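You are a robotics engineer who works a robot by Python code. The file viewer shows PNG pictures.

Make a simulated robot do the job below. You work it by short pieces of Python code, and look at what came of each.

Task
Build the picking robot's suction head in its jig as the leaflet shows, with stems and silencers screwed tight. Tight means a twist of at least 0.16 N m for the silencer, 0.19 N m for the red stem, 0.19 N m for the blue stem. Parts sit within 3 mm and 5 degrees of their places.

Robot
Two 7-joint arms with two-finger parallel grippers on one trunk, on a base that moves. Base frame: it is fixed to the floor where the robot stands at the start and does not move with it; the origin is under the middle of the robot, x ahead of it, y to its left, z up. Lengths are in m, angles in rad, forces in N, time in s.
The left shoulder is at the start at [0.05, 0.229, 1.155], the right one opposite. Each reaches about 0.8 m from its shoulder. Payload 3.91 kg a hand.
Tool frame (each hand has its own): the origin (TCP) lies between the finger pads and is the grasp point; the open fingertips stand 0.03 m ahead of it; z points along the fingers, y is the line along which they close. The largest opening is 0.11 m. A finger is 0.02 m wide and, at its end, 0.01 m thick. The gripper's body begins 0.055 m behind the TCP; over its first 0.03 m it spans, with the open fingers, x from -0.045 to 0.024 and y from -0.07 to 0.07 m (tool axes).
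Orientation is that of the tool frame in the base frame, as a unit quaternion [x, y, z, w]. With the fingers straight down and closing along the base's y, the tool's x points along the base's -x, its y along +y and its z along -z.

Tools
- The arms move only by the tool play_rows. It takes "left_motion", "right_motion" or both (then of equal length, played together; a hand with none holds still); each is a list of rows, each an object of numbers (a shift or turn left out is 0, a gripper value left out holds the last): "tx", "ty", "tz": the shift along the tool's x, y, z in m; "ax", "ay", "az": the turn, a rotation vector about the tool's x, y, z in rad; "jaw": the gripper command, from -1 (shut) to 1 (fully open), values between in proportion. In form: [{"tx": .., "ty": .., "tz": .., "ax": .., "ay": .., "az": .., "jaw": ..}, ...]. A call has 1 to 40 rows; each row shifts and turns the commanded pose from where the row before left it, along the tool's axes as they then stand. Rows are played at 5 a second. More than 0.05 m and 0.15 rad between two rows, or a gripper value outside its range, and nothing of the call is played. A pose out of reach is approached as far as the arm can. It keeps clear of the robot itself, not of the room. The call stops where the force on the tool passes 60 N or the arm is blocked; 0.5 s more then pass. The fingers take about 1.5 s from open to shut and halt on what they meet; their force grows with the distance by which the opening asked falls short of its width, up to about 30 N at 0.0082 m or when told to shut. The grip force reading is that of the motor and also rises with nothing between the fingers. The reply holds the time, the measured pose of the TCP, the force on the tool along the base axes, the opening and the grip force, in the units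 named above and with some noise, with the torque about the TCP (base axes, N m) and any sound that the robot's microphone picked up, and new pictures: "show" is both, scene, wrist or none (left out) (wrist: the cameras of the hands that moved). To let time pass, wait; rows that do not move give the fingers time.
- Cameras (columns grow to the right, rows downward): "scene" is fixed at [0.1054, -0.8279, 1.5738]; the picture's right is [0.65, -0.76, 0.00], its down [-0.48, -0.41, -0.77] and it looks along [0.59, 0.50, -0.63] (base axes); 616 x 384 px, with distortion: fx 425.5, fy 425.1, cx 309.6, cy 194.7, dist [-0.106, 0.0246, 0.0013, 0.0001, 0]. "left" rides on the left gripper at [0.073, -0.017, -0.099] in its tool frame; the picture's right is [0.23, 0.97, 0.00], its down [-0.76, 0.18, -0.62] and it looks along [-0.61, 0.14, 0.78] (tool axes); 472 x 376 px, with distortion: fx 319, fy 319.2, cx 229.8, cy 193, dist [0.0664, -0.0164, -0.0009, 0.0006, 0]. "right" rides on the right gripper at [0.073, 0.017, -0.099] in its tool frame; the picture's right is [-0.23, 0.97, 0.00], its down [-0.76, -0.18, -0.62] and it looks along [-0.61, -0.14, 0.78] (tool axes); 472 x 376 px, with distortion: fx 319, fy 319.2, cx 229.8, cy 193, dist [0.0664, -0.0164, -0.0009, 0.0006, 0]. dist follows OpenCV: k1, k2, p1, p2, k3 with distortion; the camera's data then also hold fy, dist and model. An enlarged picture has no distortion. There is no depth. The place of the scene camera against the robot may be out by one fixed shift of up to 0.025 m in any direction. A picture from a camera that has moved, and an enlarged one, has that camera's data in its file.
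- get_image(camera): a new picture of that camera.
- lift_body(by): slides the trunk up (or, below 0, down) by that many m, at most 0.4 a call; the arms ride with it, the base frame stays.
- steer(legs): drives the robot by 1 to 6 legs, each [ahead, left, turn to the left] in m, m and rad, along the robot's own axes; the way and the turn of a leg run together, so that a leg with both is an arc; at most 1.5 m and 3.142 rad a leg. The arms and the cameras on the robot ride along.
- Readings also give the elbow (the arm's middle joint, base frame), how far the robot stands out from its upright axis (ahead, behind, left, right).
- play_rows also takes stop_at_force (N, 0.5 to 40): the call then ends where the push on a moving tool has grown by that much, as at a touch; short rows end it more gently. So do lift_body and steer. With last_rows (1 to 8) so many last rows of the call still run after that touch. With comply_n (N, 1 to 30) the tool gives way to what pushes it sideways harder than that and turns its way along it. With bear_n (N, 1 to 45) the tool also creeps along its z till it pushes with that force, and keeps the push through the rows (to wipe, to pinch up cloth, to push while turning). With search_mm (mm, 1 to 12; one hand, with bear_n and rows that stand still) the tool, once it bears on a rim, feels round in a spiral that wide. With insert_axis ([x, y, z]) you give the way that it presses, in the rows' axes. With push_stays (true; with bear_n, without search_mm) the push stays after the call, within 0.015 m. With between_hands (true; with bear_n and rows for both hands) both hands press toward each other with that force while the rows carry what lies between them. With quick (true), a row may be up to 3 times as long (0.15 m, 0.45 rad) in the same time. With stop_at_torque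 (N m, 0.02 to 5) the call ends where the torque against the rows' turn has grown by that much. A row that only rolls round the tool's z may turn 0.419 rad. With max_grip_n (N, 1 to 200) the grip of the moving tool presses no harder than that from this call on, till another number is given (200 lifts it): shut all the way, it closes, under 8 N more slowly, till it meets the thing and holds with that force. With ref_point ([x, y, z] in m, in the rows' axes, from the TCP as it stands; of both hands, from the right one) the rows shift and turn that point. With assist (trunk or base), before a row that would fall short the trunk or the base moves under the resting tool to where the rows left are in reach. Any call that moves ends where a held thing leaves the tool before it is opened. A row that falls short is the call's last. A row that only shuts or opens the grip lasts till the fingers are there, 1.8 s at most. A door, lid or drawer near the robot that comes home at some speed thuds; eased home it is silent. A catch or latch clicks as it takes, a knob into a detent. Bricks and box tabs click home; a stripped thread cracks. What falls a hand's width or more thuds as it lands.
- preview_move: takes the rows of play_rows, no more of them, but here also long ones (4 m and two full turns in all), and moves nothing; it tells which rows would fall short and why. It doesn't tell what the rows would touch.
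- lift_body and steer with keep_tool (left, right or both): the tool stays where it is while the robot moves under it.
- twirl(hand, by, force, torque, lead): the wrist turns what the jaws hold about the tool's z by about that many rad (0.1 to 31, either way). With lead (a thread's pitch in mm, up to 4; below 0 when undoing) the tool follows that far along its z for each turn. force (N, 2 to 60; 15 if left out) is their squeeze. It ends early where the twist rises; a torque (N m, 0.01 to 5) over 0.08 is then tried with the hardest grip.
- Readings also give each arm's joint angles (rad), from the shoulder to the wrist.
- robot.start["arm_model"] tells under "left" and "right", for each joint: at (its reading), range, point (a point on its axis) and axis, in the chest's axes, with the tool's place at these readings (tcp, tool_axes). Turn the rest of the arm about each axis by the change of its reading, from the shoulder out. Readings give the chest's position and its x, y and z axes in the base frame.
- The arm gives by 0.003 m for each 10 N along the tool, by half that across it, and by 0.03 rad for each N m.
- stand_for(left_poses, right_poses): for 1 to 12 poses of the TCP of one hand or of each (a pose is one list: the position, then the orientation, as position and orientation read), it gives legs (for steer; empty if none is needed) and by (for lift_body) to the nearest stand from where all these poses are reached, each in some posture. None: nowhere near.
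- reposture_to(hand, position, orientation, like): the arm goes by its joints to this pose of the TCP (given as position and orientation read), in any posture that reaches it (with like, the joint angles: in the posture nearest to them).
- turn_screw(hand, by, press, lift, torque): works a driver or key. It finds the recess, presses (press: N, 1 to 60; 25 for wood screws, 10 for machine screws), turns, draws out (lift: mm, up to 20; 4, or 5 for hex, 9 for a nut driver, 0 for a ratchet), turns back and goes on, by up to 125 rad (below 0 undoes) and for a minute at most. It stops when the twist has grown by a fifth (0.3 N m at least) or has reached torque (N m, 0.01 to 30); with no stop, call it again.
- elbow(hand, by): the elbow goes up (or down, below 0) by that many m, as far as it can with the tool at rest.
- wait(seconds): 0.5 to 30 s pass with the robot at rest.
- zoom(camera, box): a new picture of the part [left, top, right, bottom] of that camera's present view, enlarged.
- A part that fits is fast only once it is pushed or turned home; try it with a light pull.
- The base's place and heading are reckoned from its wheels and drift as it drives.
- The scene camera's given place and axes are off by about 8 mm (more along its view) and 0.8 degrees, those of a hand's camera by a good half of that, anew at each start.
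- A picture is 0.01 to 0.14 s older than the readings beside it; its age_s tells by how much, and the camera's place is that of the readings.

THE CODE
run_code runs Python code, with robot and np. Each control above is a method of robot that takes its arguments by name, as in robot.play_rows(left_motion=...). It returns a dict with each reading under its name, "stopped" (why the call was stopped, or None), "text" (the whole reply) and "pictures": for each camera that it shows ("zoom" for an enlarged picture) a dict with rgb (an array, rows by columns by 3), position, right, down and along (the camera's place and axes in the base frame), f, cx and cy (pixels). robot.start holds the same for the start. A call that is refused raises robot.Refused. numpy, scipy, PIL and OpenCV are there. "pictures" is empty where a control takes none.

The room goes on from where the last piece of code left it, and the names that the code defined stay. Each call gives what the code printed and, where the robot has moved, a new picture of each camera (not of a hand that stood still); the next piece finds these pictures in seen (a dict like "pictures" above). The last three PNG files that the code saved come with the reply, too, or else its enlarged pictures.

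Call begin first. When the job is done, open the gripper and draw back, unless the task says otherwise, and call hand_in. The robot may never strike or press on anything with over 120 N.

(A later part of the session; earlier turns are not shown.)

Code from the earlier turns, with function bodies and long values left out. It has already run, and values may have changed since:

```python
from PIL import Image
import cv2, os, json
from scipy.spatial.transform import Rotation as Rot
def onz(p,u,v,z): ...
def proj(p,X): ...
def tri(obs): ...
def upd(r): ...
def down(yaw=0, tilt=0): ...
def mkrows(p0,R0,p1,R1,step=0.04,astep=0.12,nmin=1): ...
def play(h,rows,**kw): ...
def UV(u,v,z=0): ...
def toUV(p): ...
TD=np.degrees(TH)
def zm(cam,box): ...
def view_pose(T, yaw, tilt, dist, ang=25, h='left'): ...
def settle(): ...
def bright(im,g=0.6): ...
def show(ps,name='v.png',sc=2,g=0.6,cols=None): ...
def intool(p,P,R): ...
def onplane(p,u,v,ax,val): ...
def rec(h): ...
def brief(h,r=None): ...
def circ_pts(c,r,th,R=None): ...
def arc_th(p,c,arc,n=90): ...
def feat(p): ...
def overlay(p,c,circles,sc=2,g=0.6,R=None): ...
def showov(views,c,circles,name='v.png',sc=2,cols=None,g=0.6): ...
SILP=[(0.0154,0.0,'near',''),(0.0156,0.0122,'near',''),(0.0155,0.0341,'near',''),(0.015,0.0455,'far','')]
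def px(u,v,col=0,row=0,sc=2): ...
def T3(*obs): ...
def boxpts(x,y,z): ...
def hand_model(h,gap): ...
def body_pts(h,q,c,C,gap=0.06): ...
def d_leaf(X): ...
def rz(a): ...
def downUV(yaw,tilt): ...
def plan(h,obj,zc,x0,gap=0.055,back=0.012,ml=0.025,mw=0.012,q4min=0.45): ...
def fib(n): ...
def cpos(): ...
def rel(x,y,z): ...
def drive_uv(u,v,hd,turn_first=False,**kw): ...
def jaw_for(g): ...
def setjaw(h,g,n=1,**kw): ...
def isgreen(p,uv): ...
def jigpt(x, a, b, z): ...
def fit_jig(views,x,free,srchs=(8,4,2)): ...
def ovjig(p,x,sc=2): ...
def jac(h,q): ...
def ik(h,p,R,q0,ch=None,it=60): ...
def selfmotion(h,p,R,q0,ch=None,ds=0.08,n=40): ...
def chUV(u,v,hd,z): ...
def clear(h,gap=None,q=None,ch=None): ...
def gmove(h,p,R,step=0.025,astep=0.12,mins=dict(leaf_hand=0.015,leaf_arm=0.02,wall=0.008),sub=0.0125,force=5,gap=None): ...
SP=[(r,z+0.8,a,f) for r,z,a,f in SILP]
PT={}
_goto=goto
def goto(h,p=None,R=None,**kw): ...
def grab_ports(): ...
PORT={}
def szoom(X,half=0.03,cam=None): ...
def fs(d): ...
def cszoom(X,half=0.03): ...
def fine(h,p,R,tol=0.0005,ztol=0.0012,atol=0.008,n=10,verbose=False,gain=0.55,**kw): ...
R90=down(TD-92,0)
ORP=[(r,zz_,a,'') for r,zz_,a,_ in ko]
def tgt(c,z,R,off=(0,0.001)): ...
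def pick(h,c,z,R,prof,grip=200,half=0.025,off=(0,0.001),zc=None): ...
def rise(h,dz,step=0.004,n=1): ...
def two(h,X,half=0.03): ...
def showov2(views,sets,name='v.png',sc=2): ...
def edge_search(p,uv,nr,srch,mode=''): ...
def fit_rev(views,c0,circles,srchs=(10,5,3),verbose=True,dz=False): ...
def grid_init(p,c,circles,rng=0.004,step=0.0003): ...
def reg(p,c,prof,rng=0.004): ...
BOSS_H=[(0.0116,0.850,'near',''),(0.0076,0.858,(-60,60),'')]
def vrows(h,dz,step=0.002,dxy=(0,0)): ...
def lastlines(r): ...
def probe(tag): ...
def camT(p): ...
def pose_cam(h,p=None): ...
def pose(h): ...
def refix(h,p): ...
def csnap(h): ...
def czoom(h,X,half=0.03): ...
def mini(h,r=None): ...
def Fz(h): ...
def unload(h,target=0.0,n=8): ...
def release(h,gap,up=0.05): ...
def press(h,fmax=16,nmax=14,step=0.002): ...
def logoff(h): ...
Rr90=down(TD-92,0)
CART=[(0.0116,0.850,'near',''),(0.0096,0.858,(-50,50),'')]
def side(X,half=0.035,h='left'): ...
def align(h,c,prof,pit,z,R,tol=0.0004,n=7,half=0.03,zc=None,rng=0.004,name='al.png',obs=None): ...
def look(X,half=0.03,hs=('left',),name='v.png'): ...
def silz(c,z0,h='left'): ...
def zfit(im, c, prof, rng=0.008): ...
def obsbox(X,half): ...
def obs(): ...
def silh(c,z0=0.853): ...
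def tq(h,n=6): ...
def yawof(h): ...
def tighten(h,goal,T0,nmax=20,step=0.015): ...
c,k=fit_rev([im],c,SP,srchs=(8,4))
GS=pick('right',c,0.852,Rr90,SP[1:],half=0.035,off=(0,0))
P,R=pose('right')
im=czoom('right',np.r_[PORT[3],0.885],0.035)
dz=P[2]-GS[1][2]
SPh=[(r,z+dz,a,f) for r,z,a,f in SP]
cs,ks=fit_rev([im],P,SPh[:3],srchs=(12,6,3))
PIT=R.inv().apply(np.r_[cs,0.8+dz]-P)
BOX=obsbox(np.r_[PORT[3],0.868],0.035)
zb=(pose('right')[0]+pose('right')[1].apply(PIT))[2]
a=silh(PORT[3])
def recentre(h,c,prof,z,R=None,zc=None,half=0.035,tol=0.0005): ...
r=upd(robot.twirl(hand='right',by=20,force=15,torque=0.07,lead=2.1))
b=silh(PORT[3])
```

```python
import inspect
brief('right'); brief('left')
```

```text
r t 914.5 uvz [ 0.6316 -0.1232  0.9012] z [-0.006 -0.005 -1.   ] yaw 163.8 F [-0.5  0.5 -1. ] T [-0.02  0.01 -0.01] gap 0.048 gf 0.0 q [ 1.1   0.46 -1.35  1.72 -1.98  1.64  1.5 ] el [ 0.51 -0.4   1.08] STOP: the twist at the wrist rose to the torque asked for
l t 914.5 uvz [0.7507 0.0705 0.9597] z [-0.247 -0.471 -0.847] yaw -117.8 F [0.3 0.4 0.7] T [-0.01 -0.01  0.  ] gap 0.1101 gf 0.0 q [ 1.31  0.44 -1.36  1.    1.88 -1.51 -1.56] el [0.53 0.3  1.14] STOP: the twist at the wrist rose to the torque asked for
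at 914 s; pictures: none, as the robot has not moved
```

```python
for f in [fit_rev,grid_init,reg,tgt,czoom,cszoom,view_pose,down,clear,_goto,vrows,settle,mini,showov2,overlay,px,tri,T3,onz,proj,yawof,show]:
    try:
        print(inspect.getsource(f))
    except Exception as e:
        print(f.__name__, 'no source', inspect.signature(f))
print(SILP,SP,CART,BOSS_H,ORP,PT,PORT)
X=np.r_[PORT[3],0.87]
show([czoom('right',X,0.045)['rgb'],czoom('left',X,0.05)['rgb'],cszoom(X,0.07)['rgb']],'v.png')
```

```text
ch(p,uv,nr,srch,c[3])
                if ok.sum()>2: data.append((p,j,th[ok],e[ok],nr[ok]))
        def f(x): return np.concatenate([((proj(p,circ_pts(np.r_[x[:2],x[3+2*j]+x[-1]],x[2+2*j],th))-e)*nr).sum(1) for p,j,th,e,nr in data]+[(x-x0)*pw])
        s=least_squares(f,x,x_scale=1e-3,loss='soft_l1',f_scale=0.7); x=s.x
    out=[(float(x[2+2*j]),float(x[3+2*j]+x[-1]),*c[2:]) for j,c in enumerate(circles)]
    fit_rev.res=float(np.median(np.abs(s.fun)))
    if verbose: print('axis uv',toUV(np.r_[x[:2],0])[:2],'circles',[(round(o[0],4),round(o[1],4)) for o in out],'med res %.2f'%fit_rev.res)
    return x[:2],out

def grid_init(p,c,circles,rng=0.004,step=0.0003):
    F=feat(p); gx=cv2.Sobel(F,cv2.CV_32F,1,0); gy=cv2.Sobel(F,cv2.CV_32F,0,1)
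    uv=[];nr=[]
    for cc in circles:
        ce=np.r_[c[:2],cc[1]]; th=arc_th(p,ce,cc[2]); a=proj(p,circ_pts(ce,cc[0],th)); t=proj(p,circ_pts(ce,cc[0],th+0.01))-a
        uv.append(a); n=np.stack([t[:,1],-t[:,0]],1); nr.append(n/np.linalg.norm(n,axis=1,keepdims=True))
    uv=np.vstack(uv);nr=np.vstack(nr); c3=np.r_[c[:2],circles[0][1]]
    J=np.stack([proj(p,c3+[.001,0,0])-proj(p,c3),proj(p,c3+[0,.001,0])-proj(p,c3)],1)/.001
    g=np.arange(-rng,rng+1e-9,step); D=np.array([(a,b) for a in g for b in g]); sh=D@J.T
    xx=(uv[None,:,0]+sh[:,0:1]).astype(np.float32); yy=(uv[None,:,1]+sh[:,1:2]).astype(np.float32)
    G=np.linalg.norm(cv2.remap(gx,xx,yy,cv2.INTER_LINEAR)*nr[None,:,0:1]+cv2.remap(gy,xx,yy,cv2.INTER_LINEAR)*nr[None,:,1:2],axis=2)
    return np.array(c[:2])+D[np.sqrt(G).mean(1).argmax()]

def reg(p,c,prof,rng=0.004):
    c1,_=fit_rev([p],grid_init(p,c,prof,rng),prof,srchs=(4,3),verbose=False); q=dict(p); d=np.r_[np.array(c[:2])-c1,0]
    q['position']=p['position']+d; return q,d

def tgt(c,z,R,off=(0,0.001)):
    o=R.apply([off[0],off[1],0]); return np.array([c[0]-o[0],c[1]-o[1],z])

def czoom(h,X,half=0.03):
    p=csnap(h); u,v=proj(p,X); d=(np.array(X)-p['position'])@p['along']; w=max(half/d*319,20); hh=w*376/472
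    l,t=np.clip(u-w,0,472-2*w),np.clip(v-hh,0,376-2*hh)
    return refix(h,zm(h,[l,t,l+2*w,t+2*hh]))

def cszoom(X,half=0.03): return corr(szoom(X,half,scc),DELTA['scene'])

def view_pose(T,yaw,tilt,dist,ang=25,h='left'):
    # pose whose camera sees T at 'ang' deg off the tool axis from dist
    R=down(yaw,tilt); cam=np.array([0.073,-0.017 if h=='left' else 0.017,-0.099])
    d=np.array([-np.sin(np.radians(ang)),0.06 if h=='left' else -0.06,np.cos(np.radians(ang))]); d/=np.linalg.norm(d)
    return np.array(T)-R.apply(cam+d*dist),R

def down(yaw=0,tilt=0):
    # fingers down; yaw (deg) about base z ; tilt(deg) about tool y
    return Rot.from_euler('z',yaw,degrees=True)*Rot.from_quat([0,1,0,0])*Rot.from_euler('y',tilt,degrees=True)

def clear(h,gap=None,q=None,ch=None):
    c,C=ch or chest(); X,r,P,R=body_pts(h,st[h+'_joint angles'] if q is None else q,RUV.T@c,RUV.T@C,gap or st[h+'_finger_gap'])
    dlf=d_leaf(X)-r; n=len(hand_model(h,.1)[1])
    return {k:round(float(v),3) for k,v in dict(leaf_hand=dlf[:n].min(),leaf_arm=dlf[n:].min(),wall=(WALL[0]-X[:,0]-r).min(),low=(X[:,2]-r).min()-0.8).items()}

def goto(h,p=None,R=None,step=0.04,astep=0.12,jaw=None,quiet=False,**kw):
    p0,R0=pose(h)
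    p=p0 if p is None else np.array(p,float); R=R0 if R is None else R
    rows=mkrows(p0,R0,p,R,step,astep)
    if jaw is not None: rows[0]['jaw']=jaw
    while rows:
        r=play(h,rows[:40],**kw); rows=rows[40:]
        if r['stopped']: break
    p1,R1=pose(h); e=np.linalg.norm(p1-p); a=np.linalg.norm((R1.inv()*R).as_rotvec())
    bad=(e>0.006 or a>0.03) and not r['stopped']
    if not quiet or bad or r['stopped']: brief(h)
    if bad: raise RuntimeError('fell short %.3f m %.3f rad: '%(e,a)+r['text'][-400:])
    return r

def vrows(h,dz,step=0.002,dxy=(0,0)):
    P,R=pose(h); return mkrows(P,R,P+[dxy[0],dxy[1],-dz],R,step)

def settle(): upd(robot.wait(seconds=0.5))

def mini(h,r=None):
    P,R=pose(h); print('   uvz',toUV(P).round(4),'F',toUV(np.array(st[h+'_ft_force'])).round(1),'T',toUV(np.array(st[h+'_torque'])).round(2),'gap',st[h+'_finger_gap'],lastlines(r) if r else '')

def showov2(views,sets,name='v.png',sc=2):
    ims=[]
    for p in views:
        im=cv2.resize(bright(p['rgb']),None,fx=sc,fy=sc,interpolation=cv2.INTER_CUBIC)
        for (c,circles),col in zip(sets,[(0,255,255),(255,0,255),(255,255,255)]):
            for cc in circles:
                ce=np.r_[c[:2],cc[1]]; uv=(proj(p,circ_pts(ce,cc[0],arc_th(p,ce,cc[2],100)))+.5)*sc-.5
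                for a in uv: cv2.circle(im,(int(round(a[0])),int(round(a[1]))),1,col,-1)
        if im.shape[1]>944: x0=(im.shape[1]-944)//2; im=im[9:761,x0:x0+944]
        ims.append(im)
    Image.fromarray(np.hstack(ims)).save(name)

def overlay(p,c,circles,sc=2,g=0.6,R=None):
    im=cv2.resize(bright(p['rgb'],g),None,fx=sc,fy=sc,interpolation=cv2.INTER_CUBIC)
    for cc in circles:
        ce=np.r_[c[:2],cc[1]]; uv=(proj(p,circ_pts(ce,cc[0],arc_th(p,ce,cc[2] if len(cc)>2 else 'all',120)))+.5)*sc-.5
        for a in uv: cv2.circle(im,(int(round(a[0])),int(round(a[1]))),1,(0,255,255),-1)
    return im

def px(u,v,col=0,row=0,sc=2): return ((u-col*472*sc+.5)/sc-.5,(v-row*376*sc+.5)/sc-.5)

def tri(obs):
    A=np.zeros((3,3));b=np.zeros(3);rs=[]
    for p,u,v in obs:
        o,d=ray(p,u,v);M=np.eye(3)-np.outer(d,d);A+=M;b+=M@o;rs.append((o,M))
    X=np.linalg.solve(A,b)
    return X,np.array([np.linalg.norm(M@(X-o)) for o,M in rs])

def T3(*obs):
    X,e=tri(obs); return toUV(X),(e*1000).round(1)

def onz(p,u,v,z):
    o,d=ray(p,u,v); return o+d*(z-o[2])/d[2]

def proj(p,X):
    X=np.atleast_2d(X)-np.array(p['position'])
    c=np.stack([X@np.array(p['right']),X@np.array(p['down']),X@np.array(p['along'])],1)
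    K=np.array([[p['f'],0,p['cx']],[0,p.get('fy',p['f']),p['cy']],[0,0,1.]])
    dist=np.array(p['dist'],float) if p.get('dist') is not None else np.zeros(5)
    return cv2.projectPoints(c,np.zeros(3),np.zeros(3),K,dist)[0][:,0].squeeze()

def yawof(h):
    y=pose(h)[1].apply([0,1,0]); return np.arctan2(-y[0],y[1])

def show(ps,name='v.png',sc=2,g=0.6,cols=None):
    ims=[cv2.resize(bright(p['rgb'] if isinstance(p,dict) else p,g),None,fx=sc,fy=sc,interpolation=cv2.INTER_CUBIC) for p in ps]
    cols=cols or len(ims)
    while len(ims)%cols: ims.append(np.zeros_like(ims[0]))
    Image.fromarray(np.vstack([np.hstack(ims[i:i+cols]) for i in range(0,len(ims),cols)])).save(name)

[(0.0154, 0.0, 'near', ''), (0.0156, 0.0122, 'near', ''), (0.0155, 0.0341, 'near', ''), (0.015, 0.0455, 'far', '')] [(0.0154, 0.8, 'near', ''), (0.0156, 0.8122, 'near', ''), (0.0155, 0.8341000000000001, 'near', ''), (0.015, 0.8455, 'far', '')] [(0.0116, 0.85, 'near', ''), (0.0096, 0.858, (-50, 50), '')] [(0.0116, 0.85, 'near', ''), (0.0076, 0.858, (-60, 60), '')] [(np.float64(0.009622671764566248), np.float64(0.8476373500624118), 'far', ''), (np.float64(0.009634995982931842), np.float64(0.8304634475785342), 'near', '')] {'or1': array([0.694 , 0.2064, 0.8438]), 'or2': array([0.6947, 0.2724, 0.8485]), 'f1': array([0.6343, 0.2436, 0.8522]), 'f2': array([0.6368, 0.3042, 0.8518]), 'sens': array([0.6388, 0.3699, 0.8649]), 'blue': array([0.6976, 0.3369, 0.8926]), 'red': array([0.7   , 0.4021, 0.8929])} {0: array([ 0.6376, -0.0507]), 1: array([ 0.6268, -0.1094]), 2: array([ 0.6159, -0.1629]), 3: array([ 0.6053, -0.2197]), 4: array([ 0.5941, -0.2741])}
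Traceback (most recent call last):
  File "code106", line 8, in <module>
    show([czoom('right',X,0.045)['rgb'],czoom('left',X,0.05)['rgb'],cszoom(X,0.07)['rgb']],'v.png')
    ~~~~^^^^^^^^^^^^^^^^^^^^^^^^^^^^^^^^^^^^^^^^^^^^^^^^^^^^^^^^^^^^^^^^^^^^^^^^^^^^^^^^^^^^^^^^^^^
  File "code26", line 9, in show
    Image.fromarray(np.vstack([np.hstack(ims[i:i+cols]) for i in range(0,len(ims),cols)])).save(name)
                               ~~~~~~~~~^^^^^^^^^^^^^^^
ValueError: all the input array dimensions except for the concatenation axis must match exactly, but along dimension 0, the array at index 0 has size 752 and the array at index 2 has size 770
at 914 s; pictures: 1242_zoom.png, 1244_zoom.png, 1245_zoom.png
```

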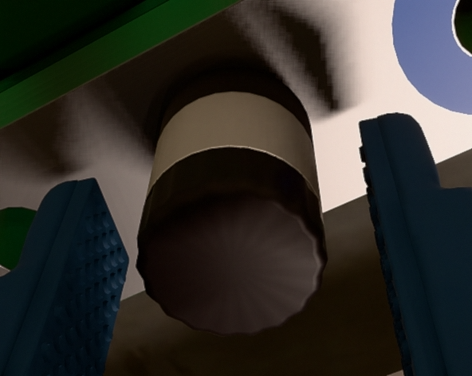

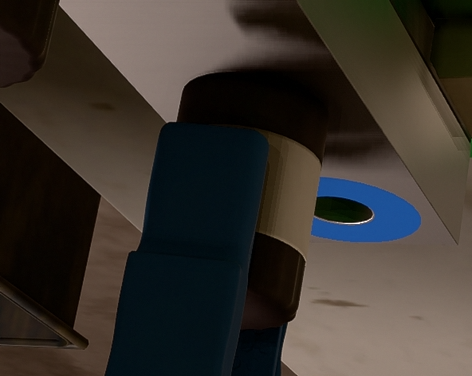

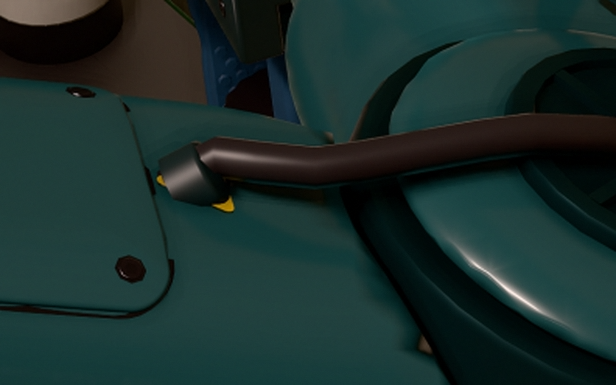

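```python
S3=[(r,z+0.85,a,f) for r,z,a,f in SILP]
c=recentre('right',PORT[3],S3,0.9012,zc=0.875)
T0=tq('right',10); print(T0)
play('right',[{'jaw':-1}],max_grip_n=200); upd(robot.wait(seconds=0.6)); brief('right')
print(tq('right',6))
tighten('right',0.19,T0[0],nmax=8)
```

```text
axis [ 0.6322 -0.1233] res 0.68 err mm [ 0.8  0.1 -0. ] mrad [ 7.  5. -0.]
  axis [ 0.6319 -0.1228] res 0.62 err mm [ 0.4 -0.8  0.2] mrad [-1.  2.  2.]
  axis [ 0.6319 -0.1231] res 0.53 err mm [-0.4 -0.1  0.4] mrad [-1.  2.  1.]
(np.float64(-0.007000000000000001), np.float64(0.022383029285599394), array([-0.0617, -0.2526, -0.16  ]), [])
r t 923.4 uvz [ 0.6321 -0.1233  0.9008] z [-0.002  0.    -1.   ] yaw 163.9 F [-0.4 -0.2 -0.4] T [0.02 0.01 0.  ] gap 0.0308 gf 29.7 q [ 1.1   0.46 -1.35  1.72 -1.99  1.63  1.49] el [ 0.51 -0.4   1.08] 
(np.float64(-0.008333333333333331), np.float64(0.02266911751455907), array([-0.2022, -0.757 ,  0.2833]), [])
0.029 rad T 0.162 sd 0.020 [ 0.4 -0.2  0.1] [] 
0.058 rad T 0.184 sd 0.023 [ 0.3 -0.  -0.1] [] 
0.086 rad T 0.185 sd 0.013 [ 0.3 -0.1  0.3] [] 
0.118 rad T 0.200 sd 0.024 [0.1 0.2 0.1] [] 
final T 0.188
at 947 s; pictures: scene, right, 1248_zoom.png, 1252_zoom.png, 1256_zoom.png
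```

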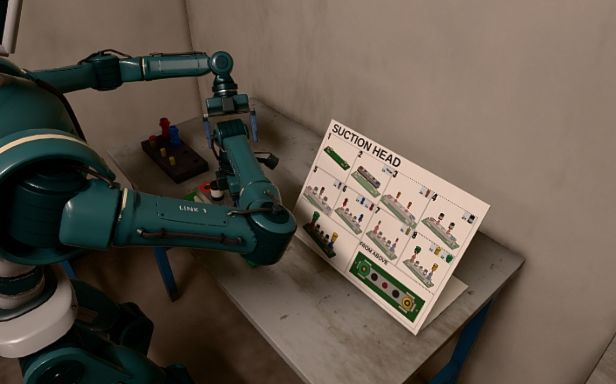

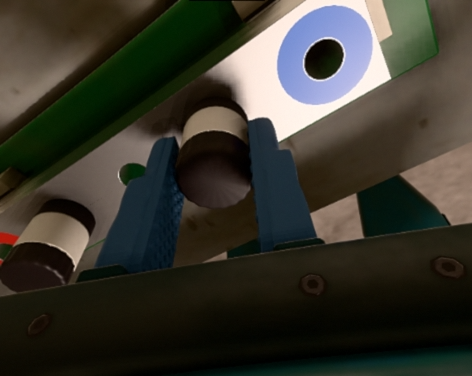

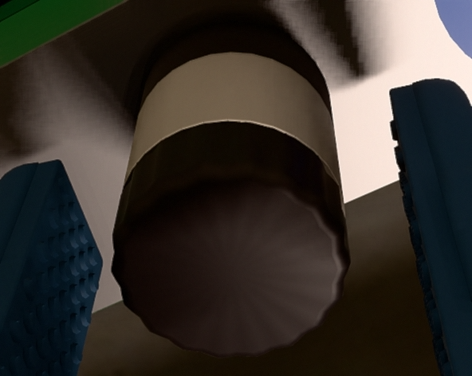

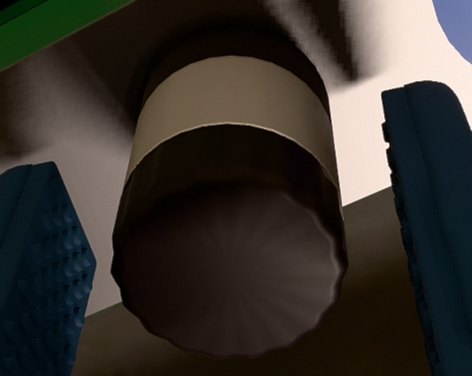

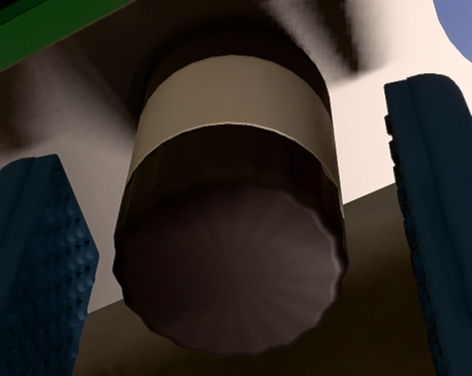

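```python
tighten('right',0.225,T0[0],nmax=5)
```

```text
0.025 rad T 0.242 sd 0.021 [ 0.4 -0.3 -0.1] [] 
final T 0.220
at 957 s; pictures: scene
```

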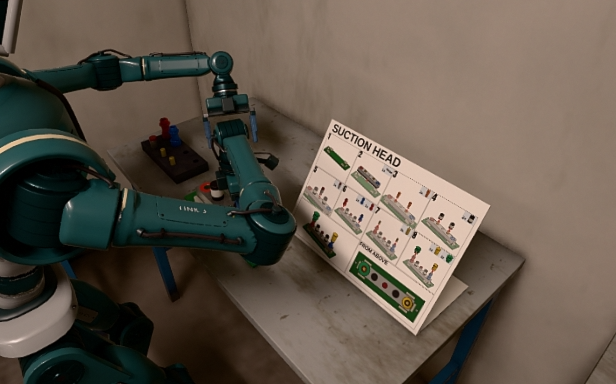

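```python
tighten('right',0.20,T0[0],nmax=1)
release('right',0.05,0.06)
brief('right'); print(clear('right'))
X=np.r_[PORT[2],0.86]
show([czoom('right',X,0.09)['rgb'],czoom('left',X,0.09)['rgb']],'v.png')
```

```text
0.029 rad T 0.269 sd 0.013 [ 0.2 -0.4 -0.3] [] 
final T 0.229
   uvz [ 0.6324 -0.1231  0.9013] F [-0.9  0.8 -0.7] T [ 0.   -0.02 -0.01] gap 0.05 
r t 970.5 uvz [ 0.6322 -0.1237  0.9614] z [-0.     0.002 -1.   ] yaw 153.2 F [-0.5 -0.5 -0.5] T [0. 0. 0.] gap 0.05 gf 0.2 q [ 1.17  0.46 -1.26  1.78 -1.9   1.76  1.71] el [ 0.52 -0.4   1.1 ] 
{'leaf_hand': 0.121, 'leaf_arm': 0.206, 'wall': 0.367, 'low': 0.131}
at 970 s; pictures: scene, right, v.png
```

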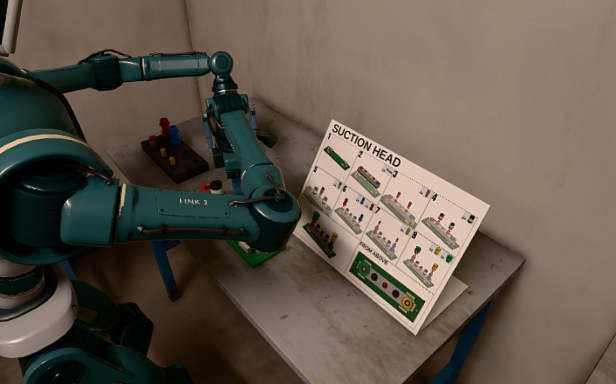

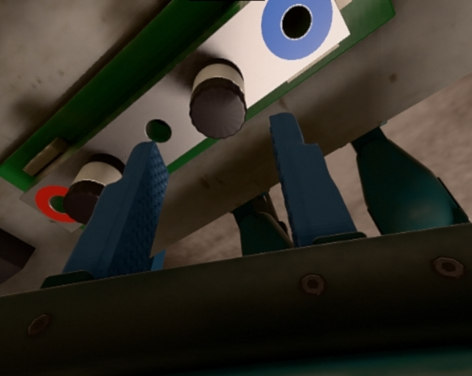

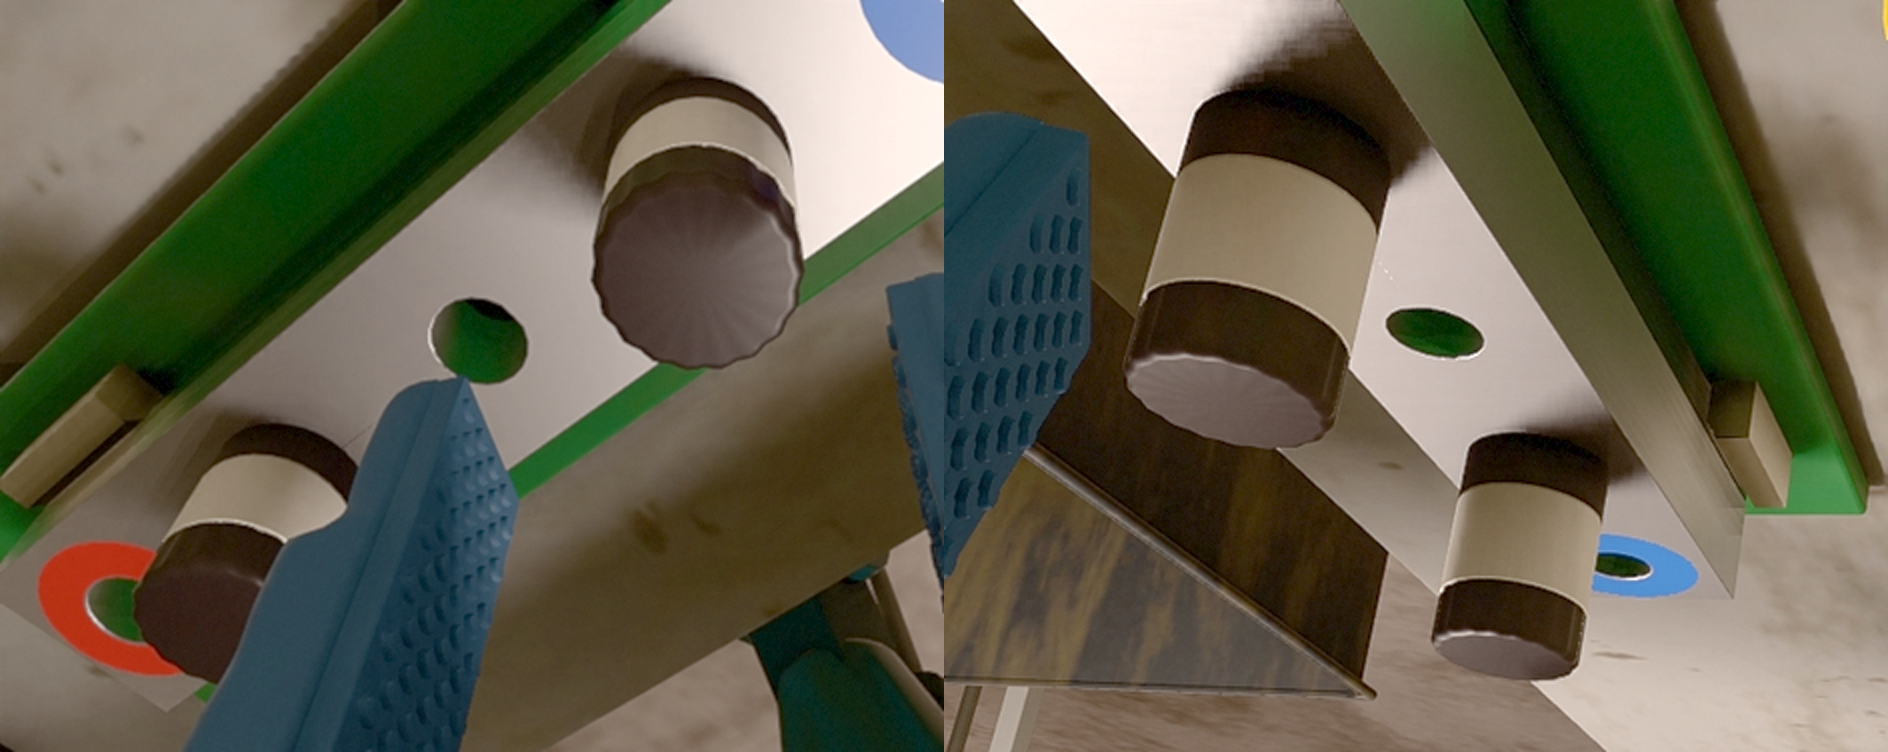

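```python
goto('right',UV(0.52,-0.30,1.00),down(TD+150,0),step=0.03)
goto('right',UV(0.45,-0.42,1.00),down(TD+140,0),step=0.03)
print(clear('right'))
ims=[robot.zoom(camera='scene',box=b)['pictures']['zoom']['rgb'] for b in ([295,165,385,235],[350,195,460,290],[295,205,385,275],[335,240,440,330])]
ims=[cv2.resize(i,(800,600)) for i in ims]
Image.fromarray(np.vstack([np.hstack(ims[:2]),np.hstack(ims[2:])])).save('leaf.png')
```

```text
r t 972.6 uvz [ 0.5201 -0.2997  1.0005] z [ 0.002  0.003 -1.   ] yaw 150.2 F [-0.6 -0.2 -0.3] T [-0.01 -0.    0.  ] gap 0.05 gf 0.1 q [ 1.05  1.19 -1.07  2.36 -1.7   1.71  1.64] el [ 0.37 -0.56  1.15] 
r t 974.0 uvz [ 0.4495 -0.4196  1.0001] z [-0.004 -0.005 -1.   ] yaw 140.0 F [0.3 0.  0.4] T [-0.03  0.03 -0.02] gap 0.05 gf 0.0 q [ 0.93  1.84 -1.1   2.46 -1.58  1.36  1.36] el [ 0.21 -0.58  1.26] 
{'leaf_hand': 0.286, 'leaf_arm': 0.38, 'wall': 0.563, 'low': 0.169}
at 974 s; pictures: scene, right, leaf.png
```

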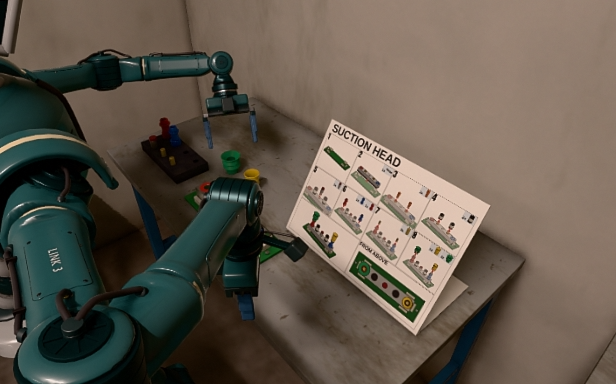

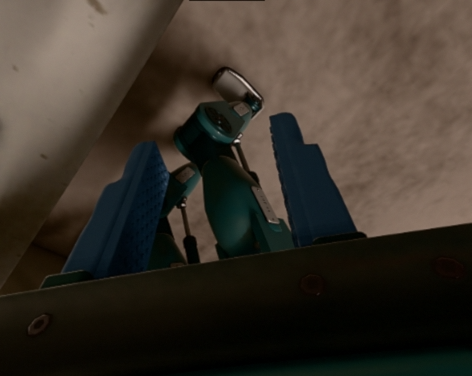

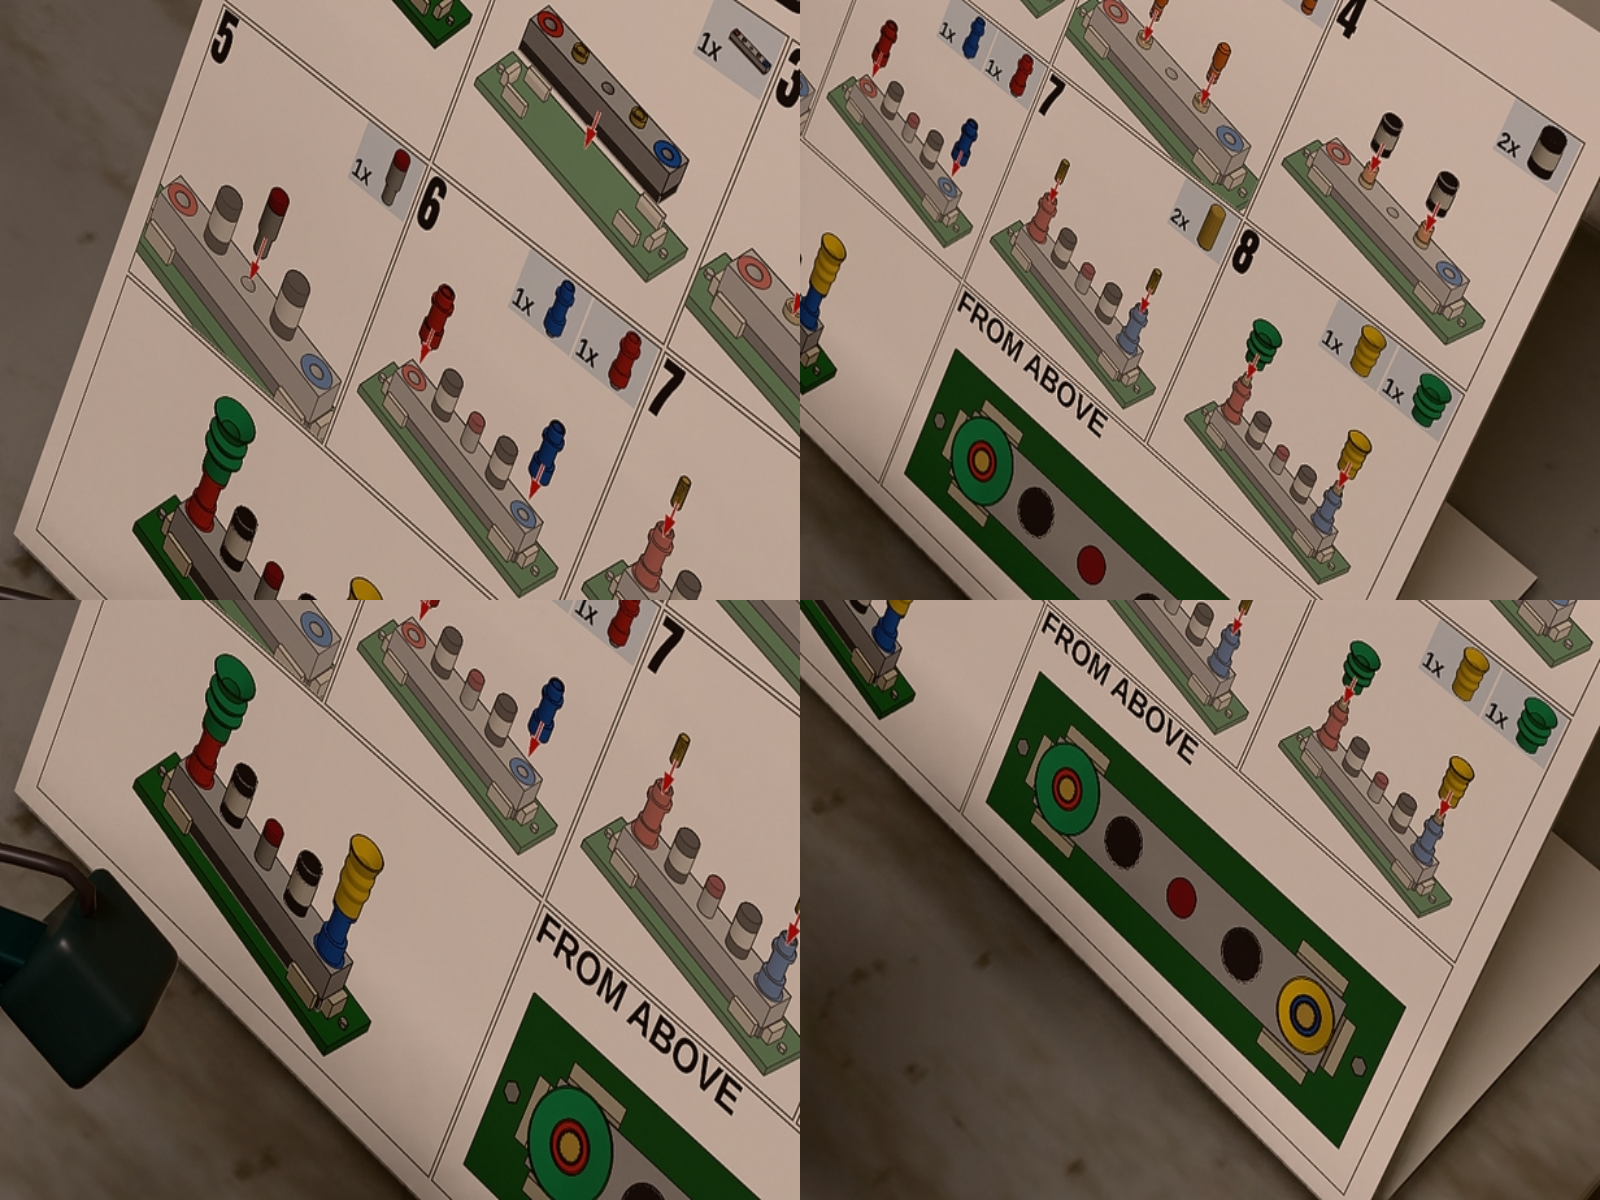

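```python
goto('left',UV(0.72,0.14,1.0),down(TD-100,-10),step=0.03)
goto('left',UV(0.639,0.36,0.97),R90,step=0.03,jaw=jaw_for(0.04))
settle()
Xs=UV(0.6388,0.3699,0.85)
a1=czoom('left',Xs,0.04)
goto('left',UV(0.639,0.37,0.915),R90,step=0.01,stop_at_force=5); settle()
a2=czoom('left',Xs,0.035); a3=cszoom(Xs,0.05)
showov2([a1,a2,a3],[(Xs,[(0.0115,0.865,'all',''),(0.0115,0.83,'near','')])])
```

```text
l t 975.5 uvz [0.7206 0.1397 1.0006] z [-0.025 -0.172 -0.985] yaw -100.1 F [ 0.3  0.  -0.2] T [-0.01 -0.03 -0.02] gap 0.1101 gf 0.1 q [ 1.45  0.71 -1.45  1.49  1.62 -1.5  -0.98] el [0.5  0.36 1.18] 
l t 977.5 uvz [0.6382 0.3594 0.9708] z [-0.006 -0.002 -1.   ] yaw -91.8 F [ 0.3 -0.1 -0.1] T [-0.03 -0.02  0.  ] gap 0.0399 gf 0.1 q [ 1.4   1.26 -1.51  1.7   1.51 -1.48 -1.17] el [0.36 0.47 1.19] 
l t 980.7 uvz [0.6389 0.3707 0.9146] z [-0.     0.005 -1.   ] yaw -92.2 F [ 0.1 -0.5  1.1] T [ 0.02 -0.02  0.  ] gap 0.0399 gf 0.1 q [ 1.29  1.24 -1.54  1.64  1.46 -1.34 -1.2 ] el [0.36 0.46 1.17]
at 981 s; pictures: scene, left
```

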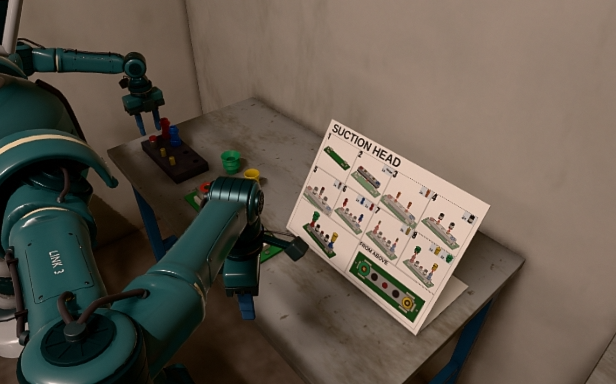

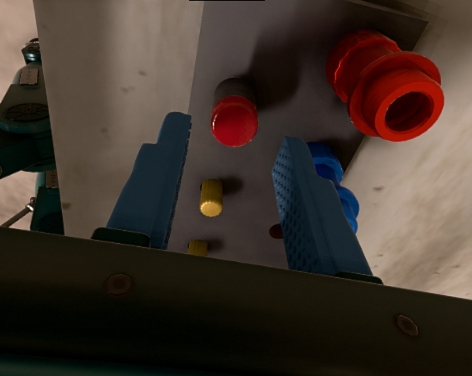

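```python
showov2([a2,a3],[(Xs,[(0.0115,0.865,'all',''),(0.0115,0.83,'near','')])],'s1.png')
showov2([a1],[(Xs,[(0.0115,0.865,'all',''),(0.0115,0.83,'near','')])],'s2.png')
```

```text
at 981 s; pictures: s1.png, s2.png
```

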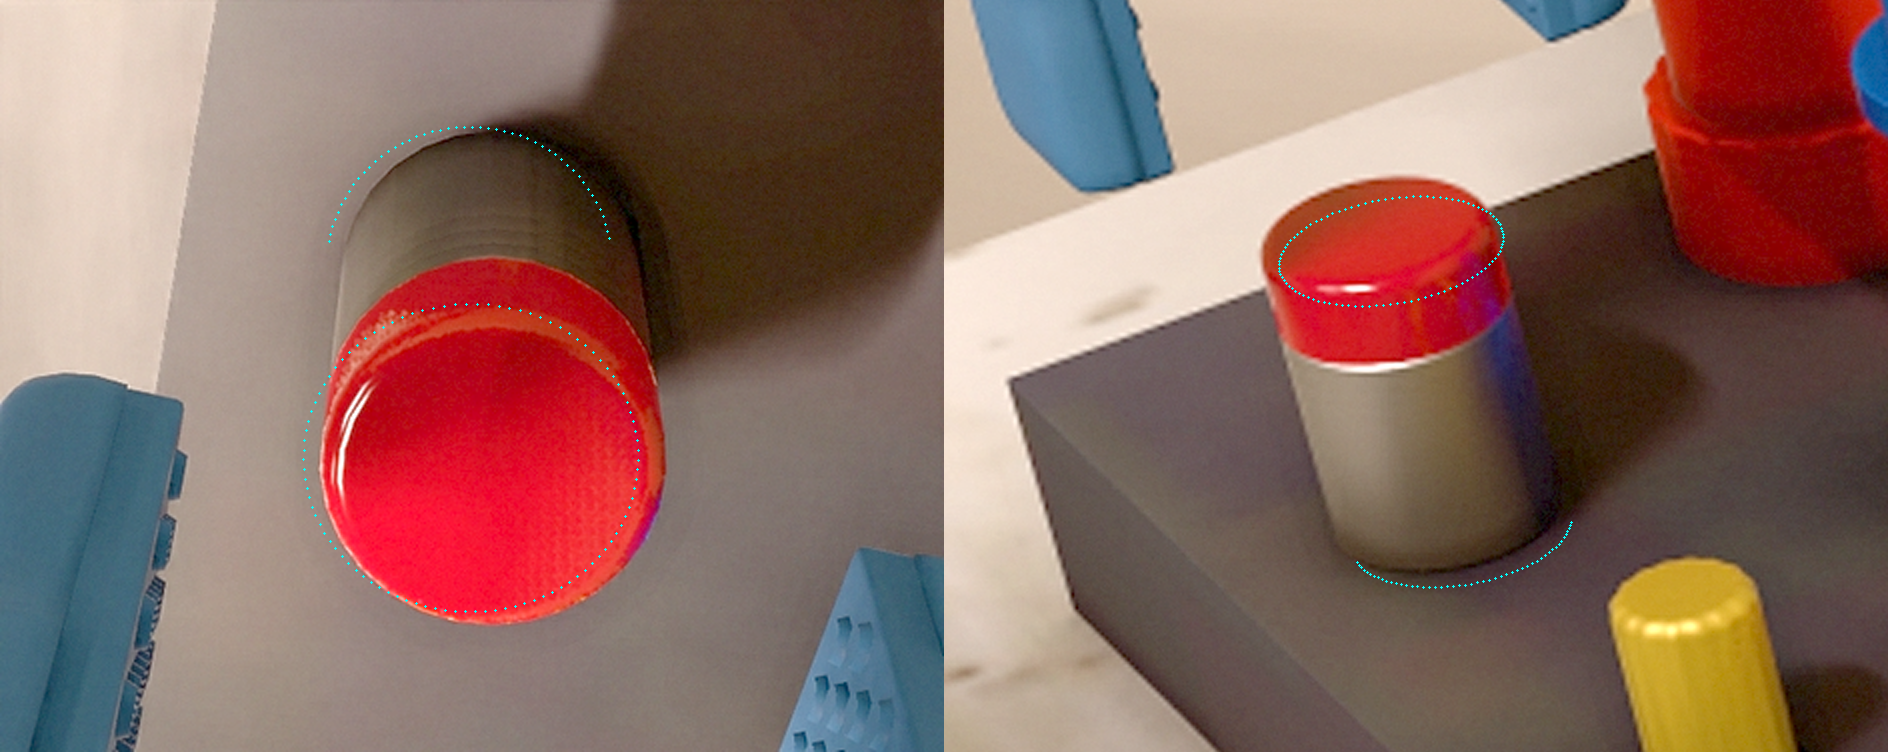

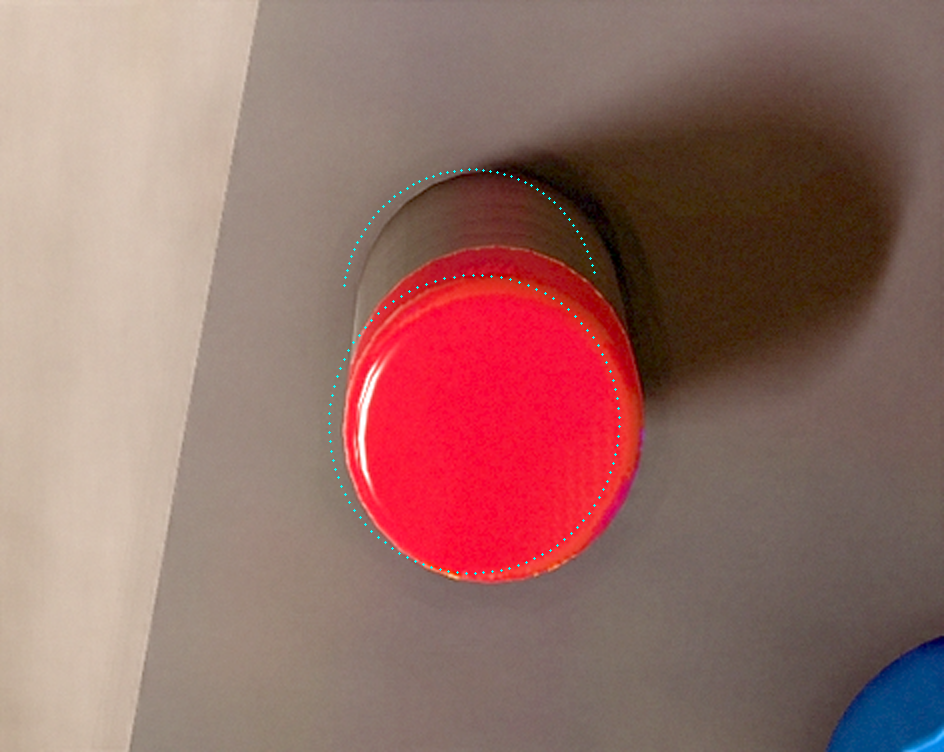

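```python
pr=[(0.012,0.83,'near','r'),(0.012,0.858,'near','rz'),(0.0118,0.865,'far','rz')]
c0=UV(0.640,0.3695,0)[:2]
cS,SENP=fit_rev([a1,a2],c0,pr,srchs=(14,6,3))
for a in (a1,a2): print(toUV(np.r_[fit_rev([a],cS,[(r,z,x,'') for r,z,x,_ in SENP],verbose=False)[0],0]))
showov2([a2,a3],[(cS,SENP)],'s1.png')
```

```text
axis uv [0.6405 0.37  ] circles [(0.0116, 0.83), (0.0119, 0.8578), (0.0116, 0.866)] med res 0.40
[0.6405 0.3701 0.    ]
[0.6405 0.37   0.    ]
at 981 s; pictures: s1.png
```

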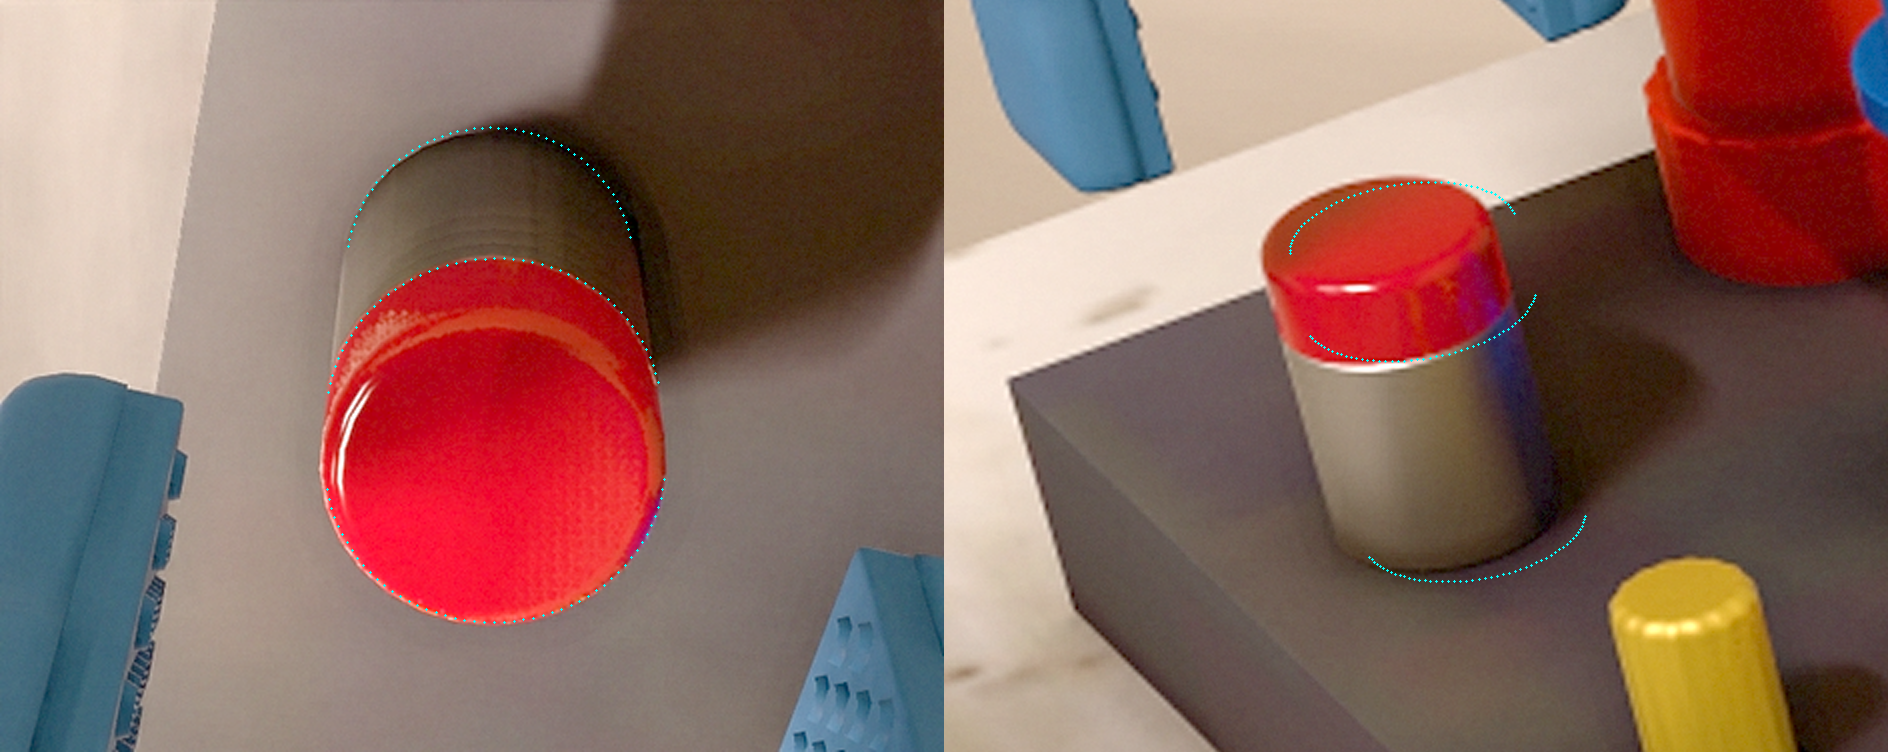

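```python
SENP=[(r,z,x,'') for r,z,x,_ in SENP]
cg,Pg,Rg=pick('left',cS,0.869,R90,SENP,half=0.03,off=(0,0.0005),zc=0.85)
rise('left',0.04,n=4)
```

```text
(0, array([ 0.4, -0. ,  0.4]), array([6.3, 1.4, 4.5]))
before grip, in tool [0.0002 0.     0.0216]
l t 985.0 uvz [0.6391 0.3702 0.8686] z [ 0.005 -0.001 -1.   ] yaw -91.7 F [0.4 0.5 0.5] T [ 0.03  0.01 -0.01] gap 0.0232 gf 29.6 q [ 1.23  1.2  -1.61  1.57  1.44 -1.22 -1.21] el [0.37 0.46 1.16] 
after grip, in tool [0.0003 0.0004 0.0216]
l t 986.0 uvz [0.6393 0.3705 0.879 ] z [ 0.005 -0.001 -1.   ] yaw -91.8 F [0.3 0.8 0. ] T [0.02 0.01 0.01] gap 0.0232 gf 30.4 q [ 1.25  1.21 -1.6   1.59  1.44 -1.24 -1.2 ] el [0.37 0.46 1.17] 
l t 987.0 uvz [0.6398 0.3699 0.8879] z [ 0.004 -0.001 -1.   ] yaw -91.7 F [-0.4 -0.5 -0.2] T [-0.04 -0.01 -0.01] gap 0.0232 gf 30.2 q [ 1.26  1.22 -1.59  1.6   1.45 -1.26 -1.2 ] el [0.37 0.46 1.17] 
l t 987.9 uvz [0.6395 0.3707 0.8995] z [ 0.005 -0.002 -1.   ] yaw -91.8 F [ 0.4 -0.3 -1. ] T [ 0.   -0.01  0.  ] gap 0.0232 gf 30.6 q [ 1.28  1.23 -1.57  1.62  1.46 -1.29 -1.2 ] el [0.36 0.47 1.17] 
l t 988.9 uvz [0.6396 0.3694 0.9089] z [ 0.006 -0.002 -1.   ] yaw -91.8 F [-0.6  0.4 -1.3] T [0.   0.04 0.03] gap 0.0232 gf 30.1 q [ 1.29  1.24 -1.56  1.63  1.46 -1.31 -1.2 ] el [0.36 0.46 1.18]
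at 989 s; pictures: scene, left, pick.png
```

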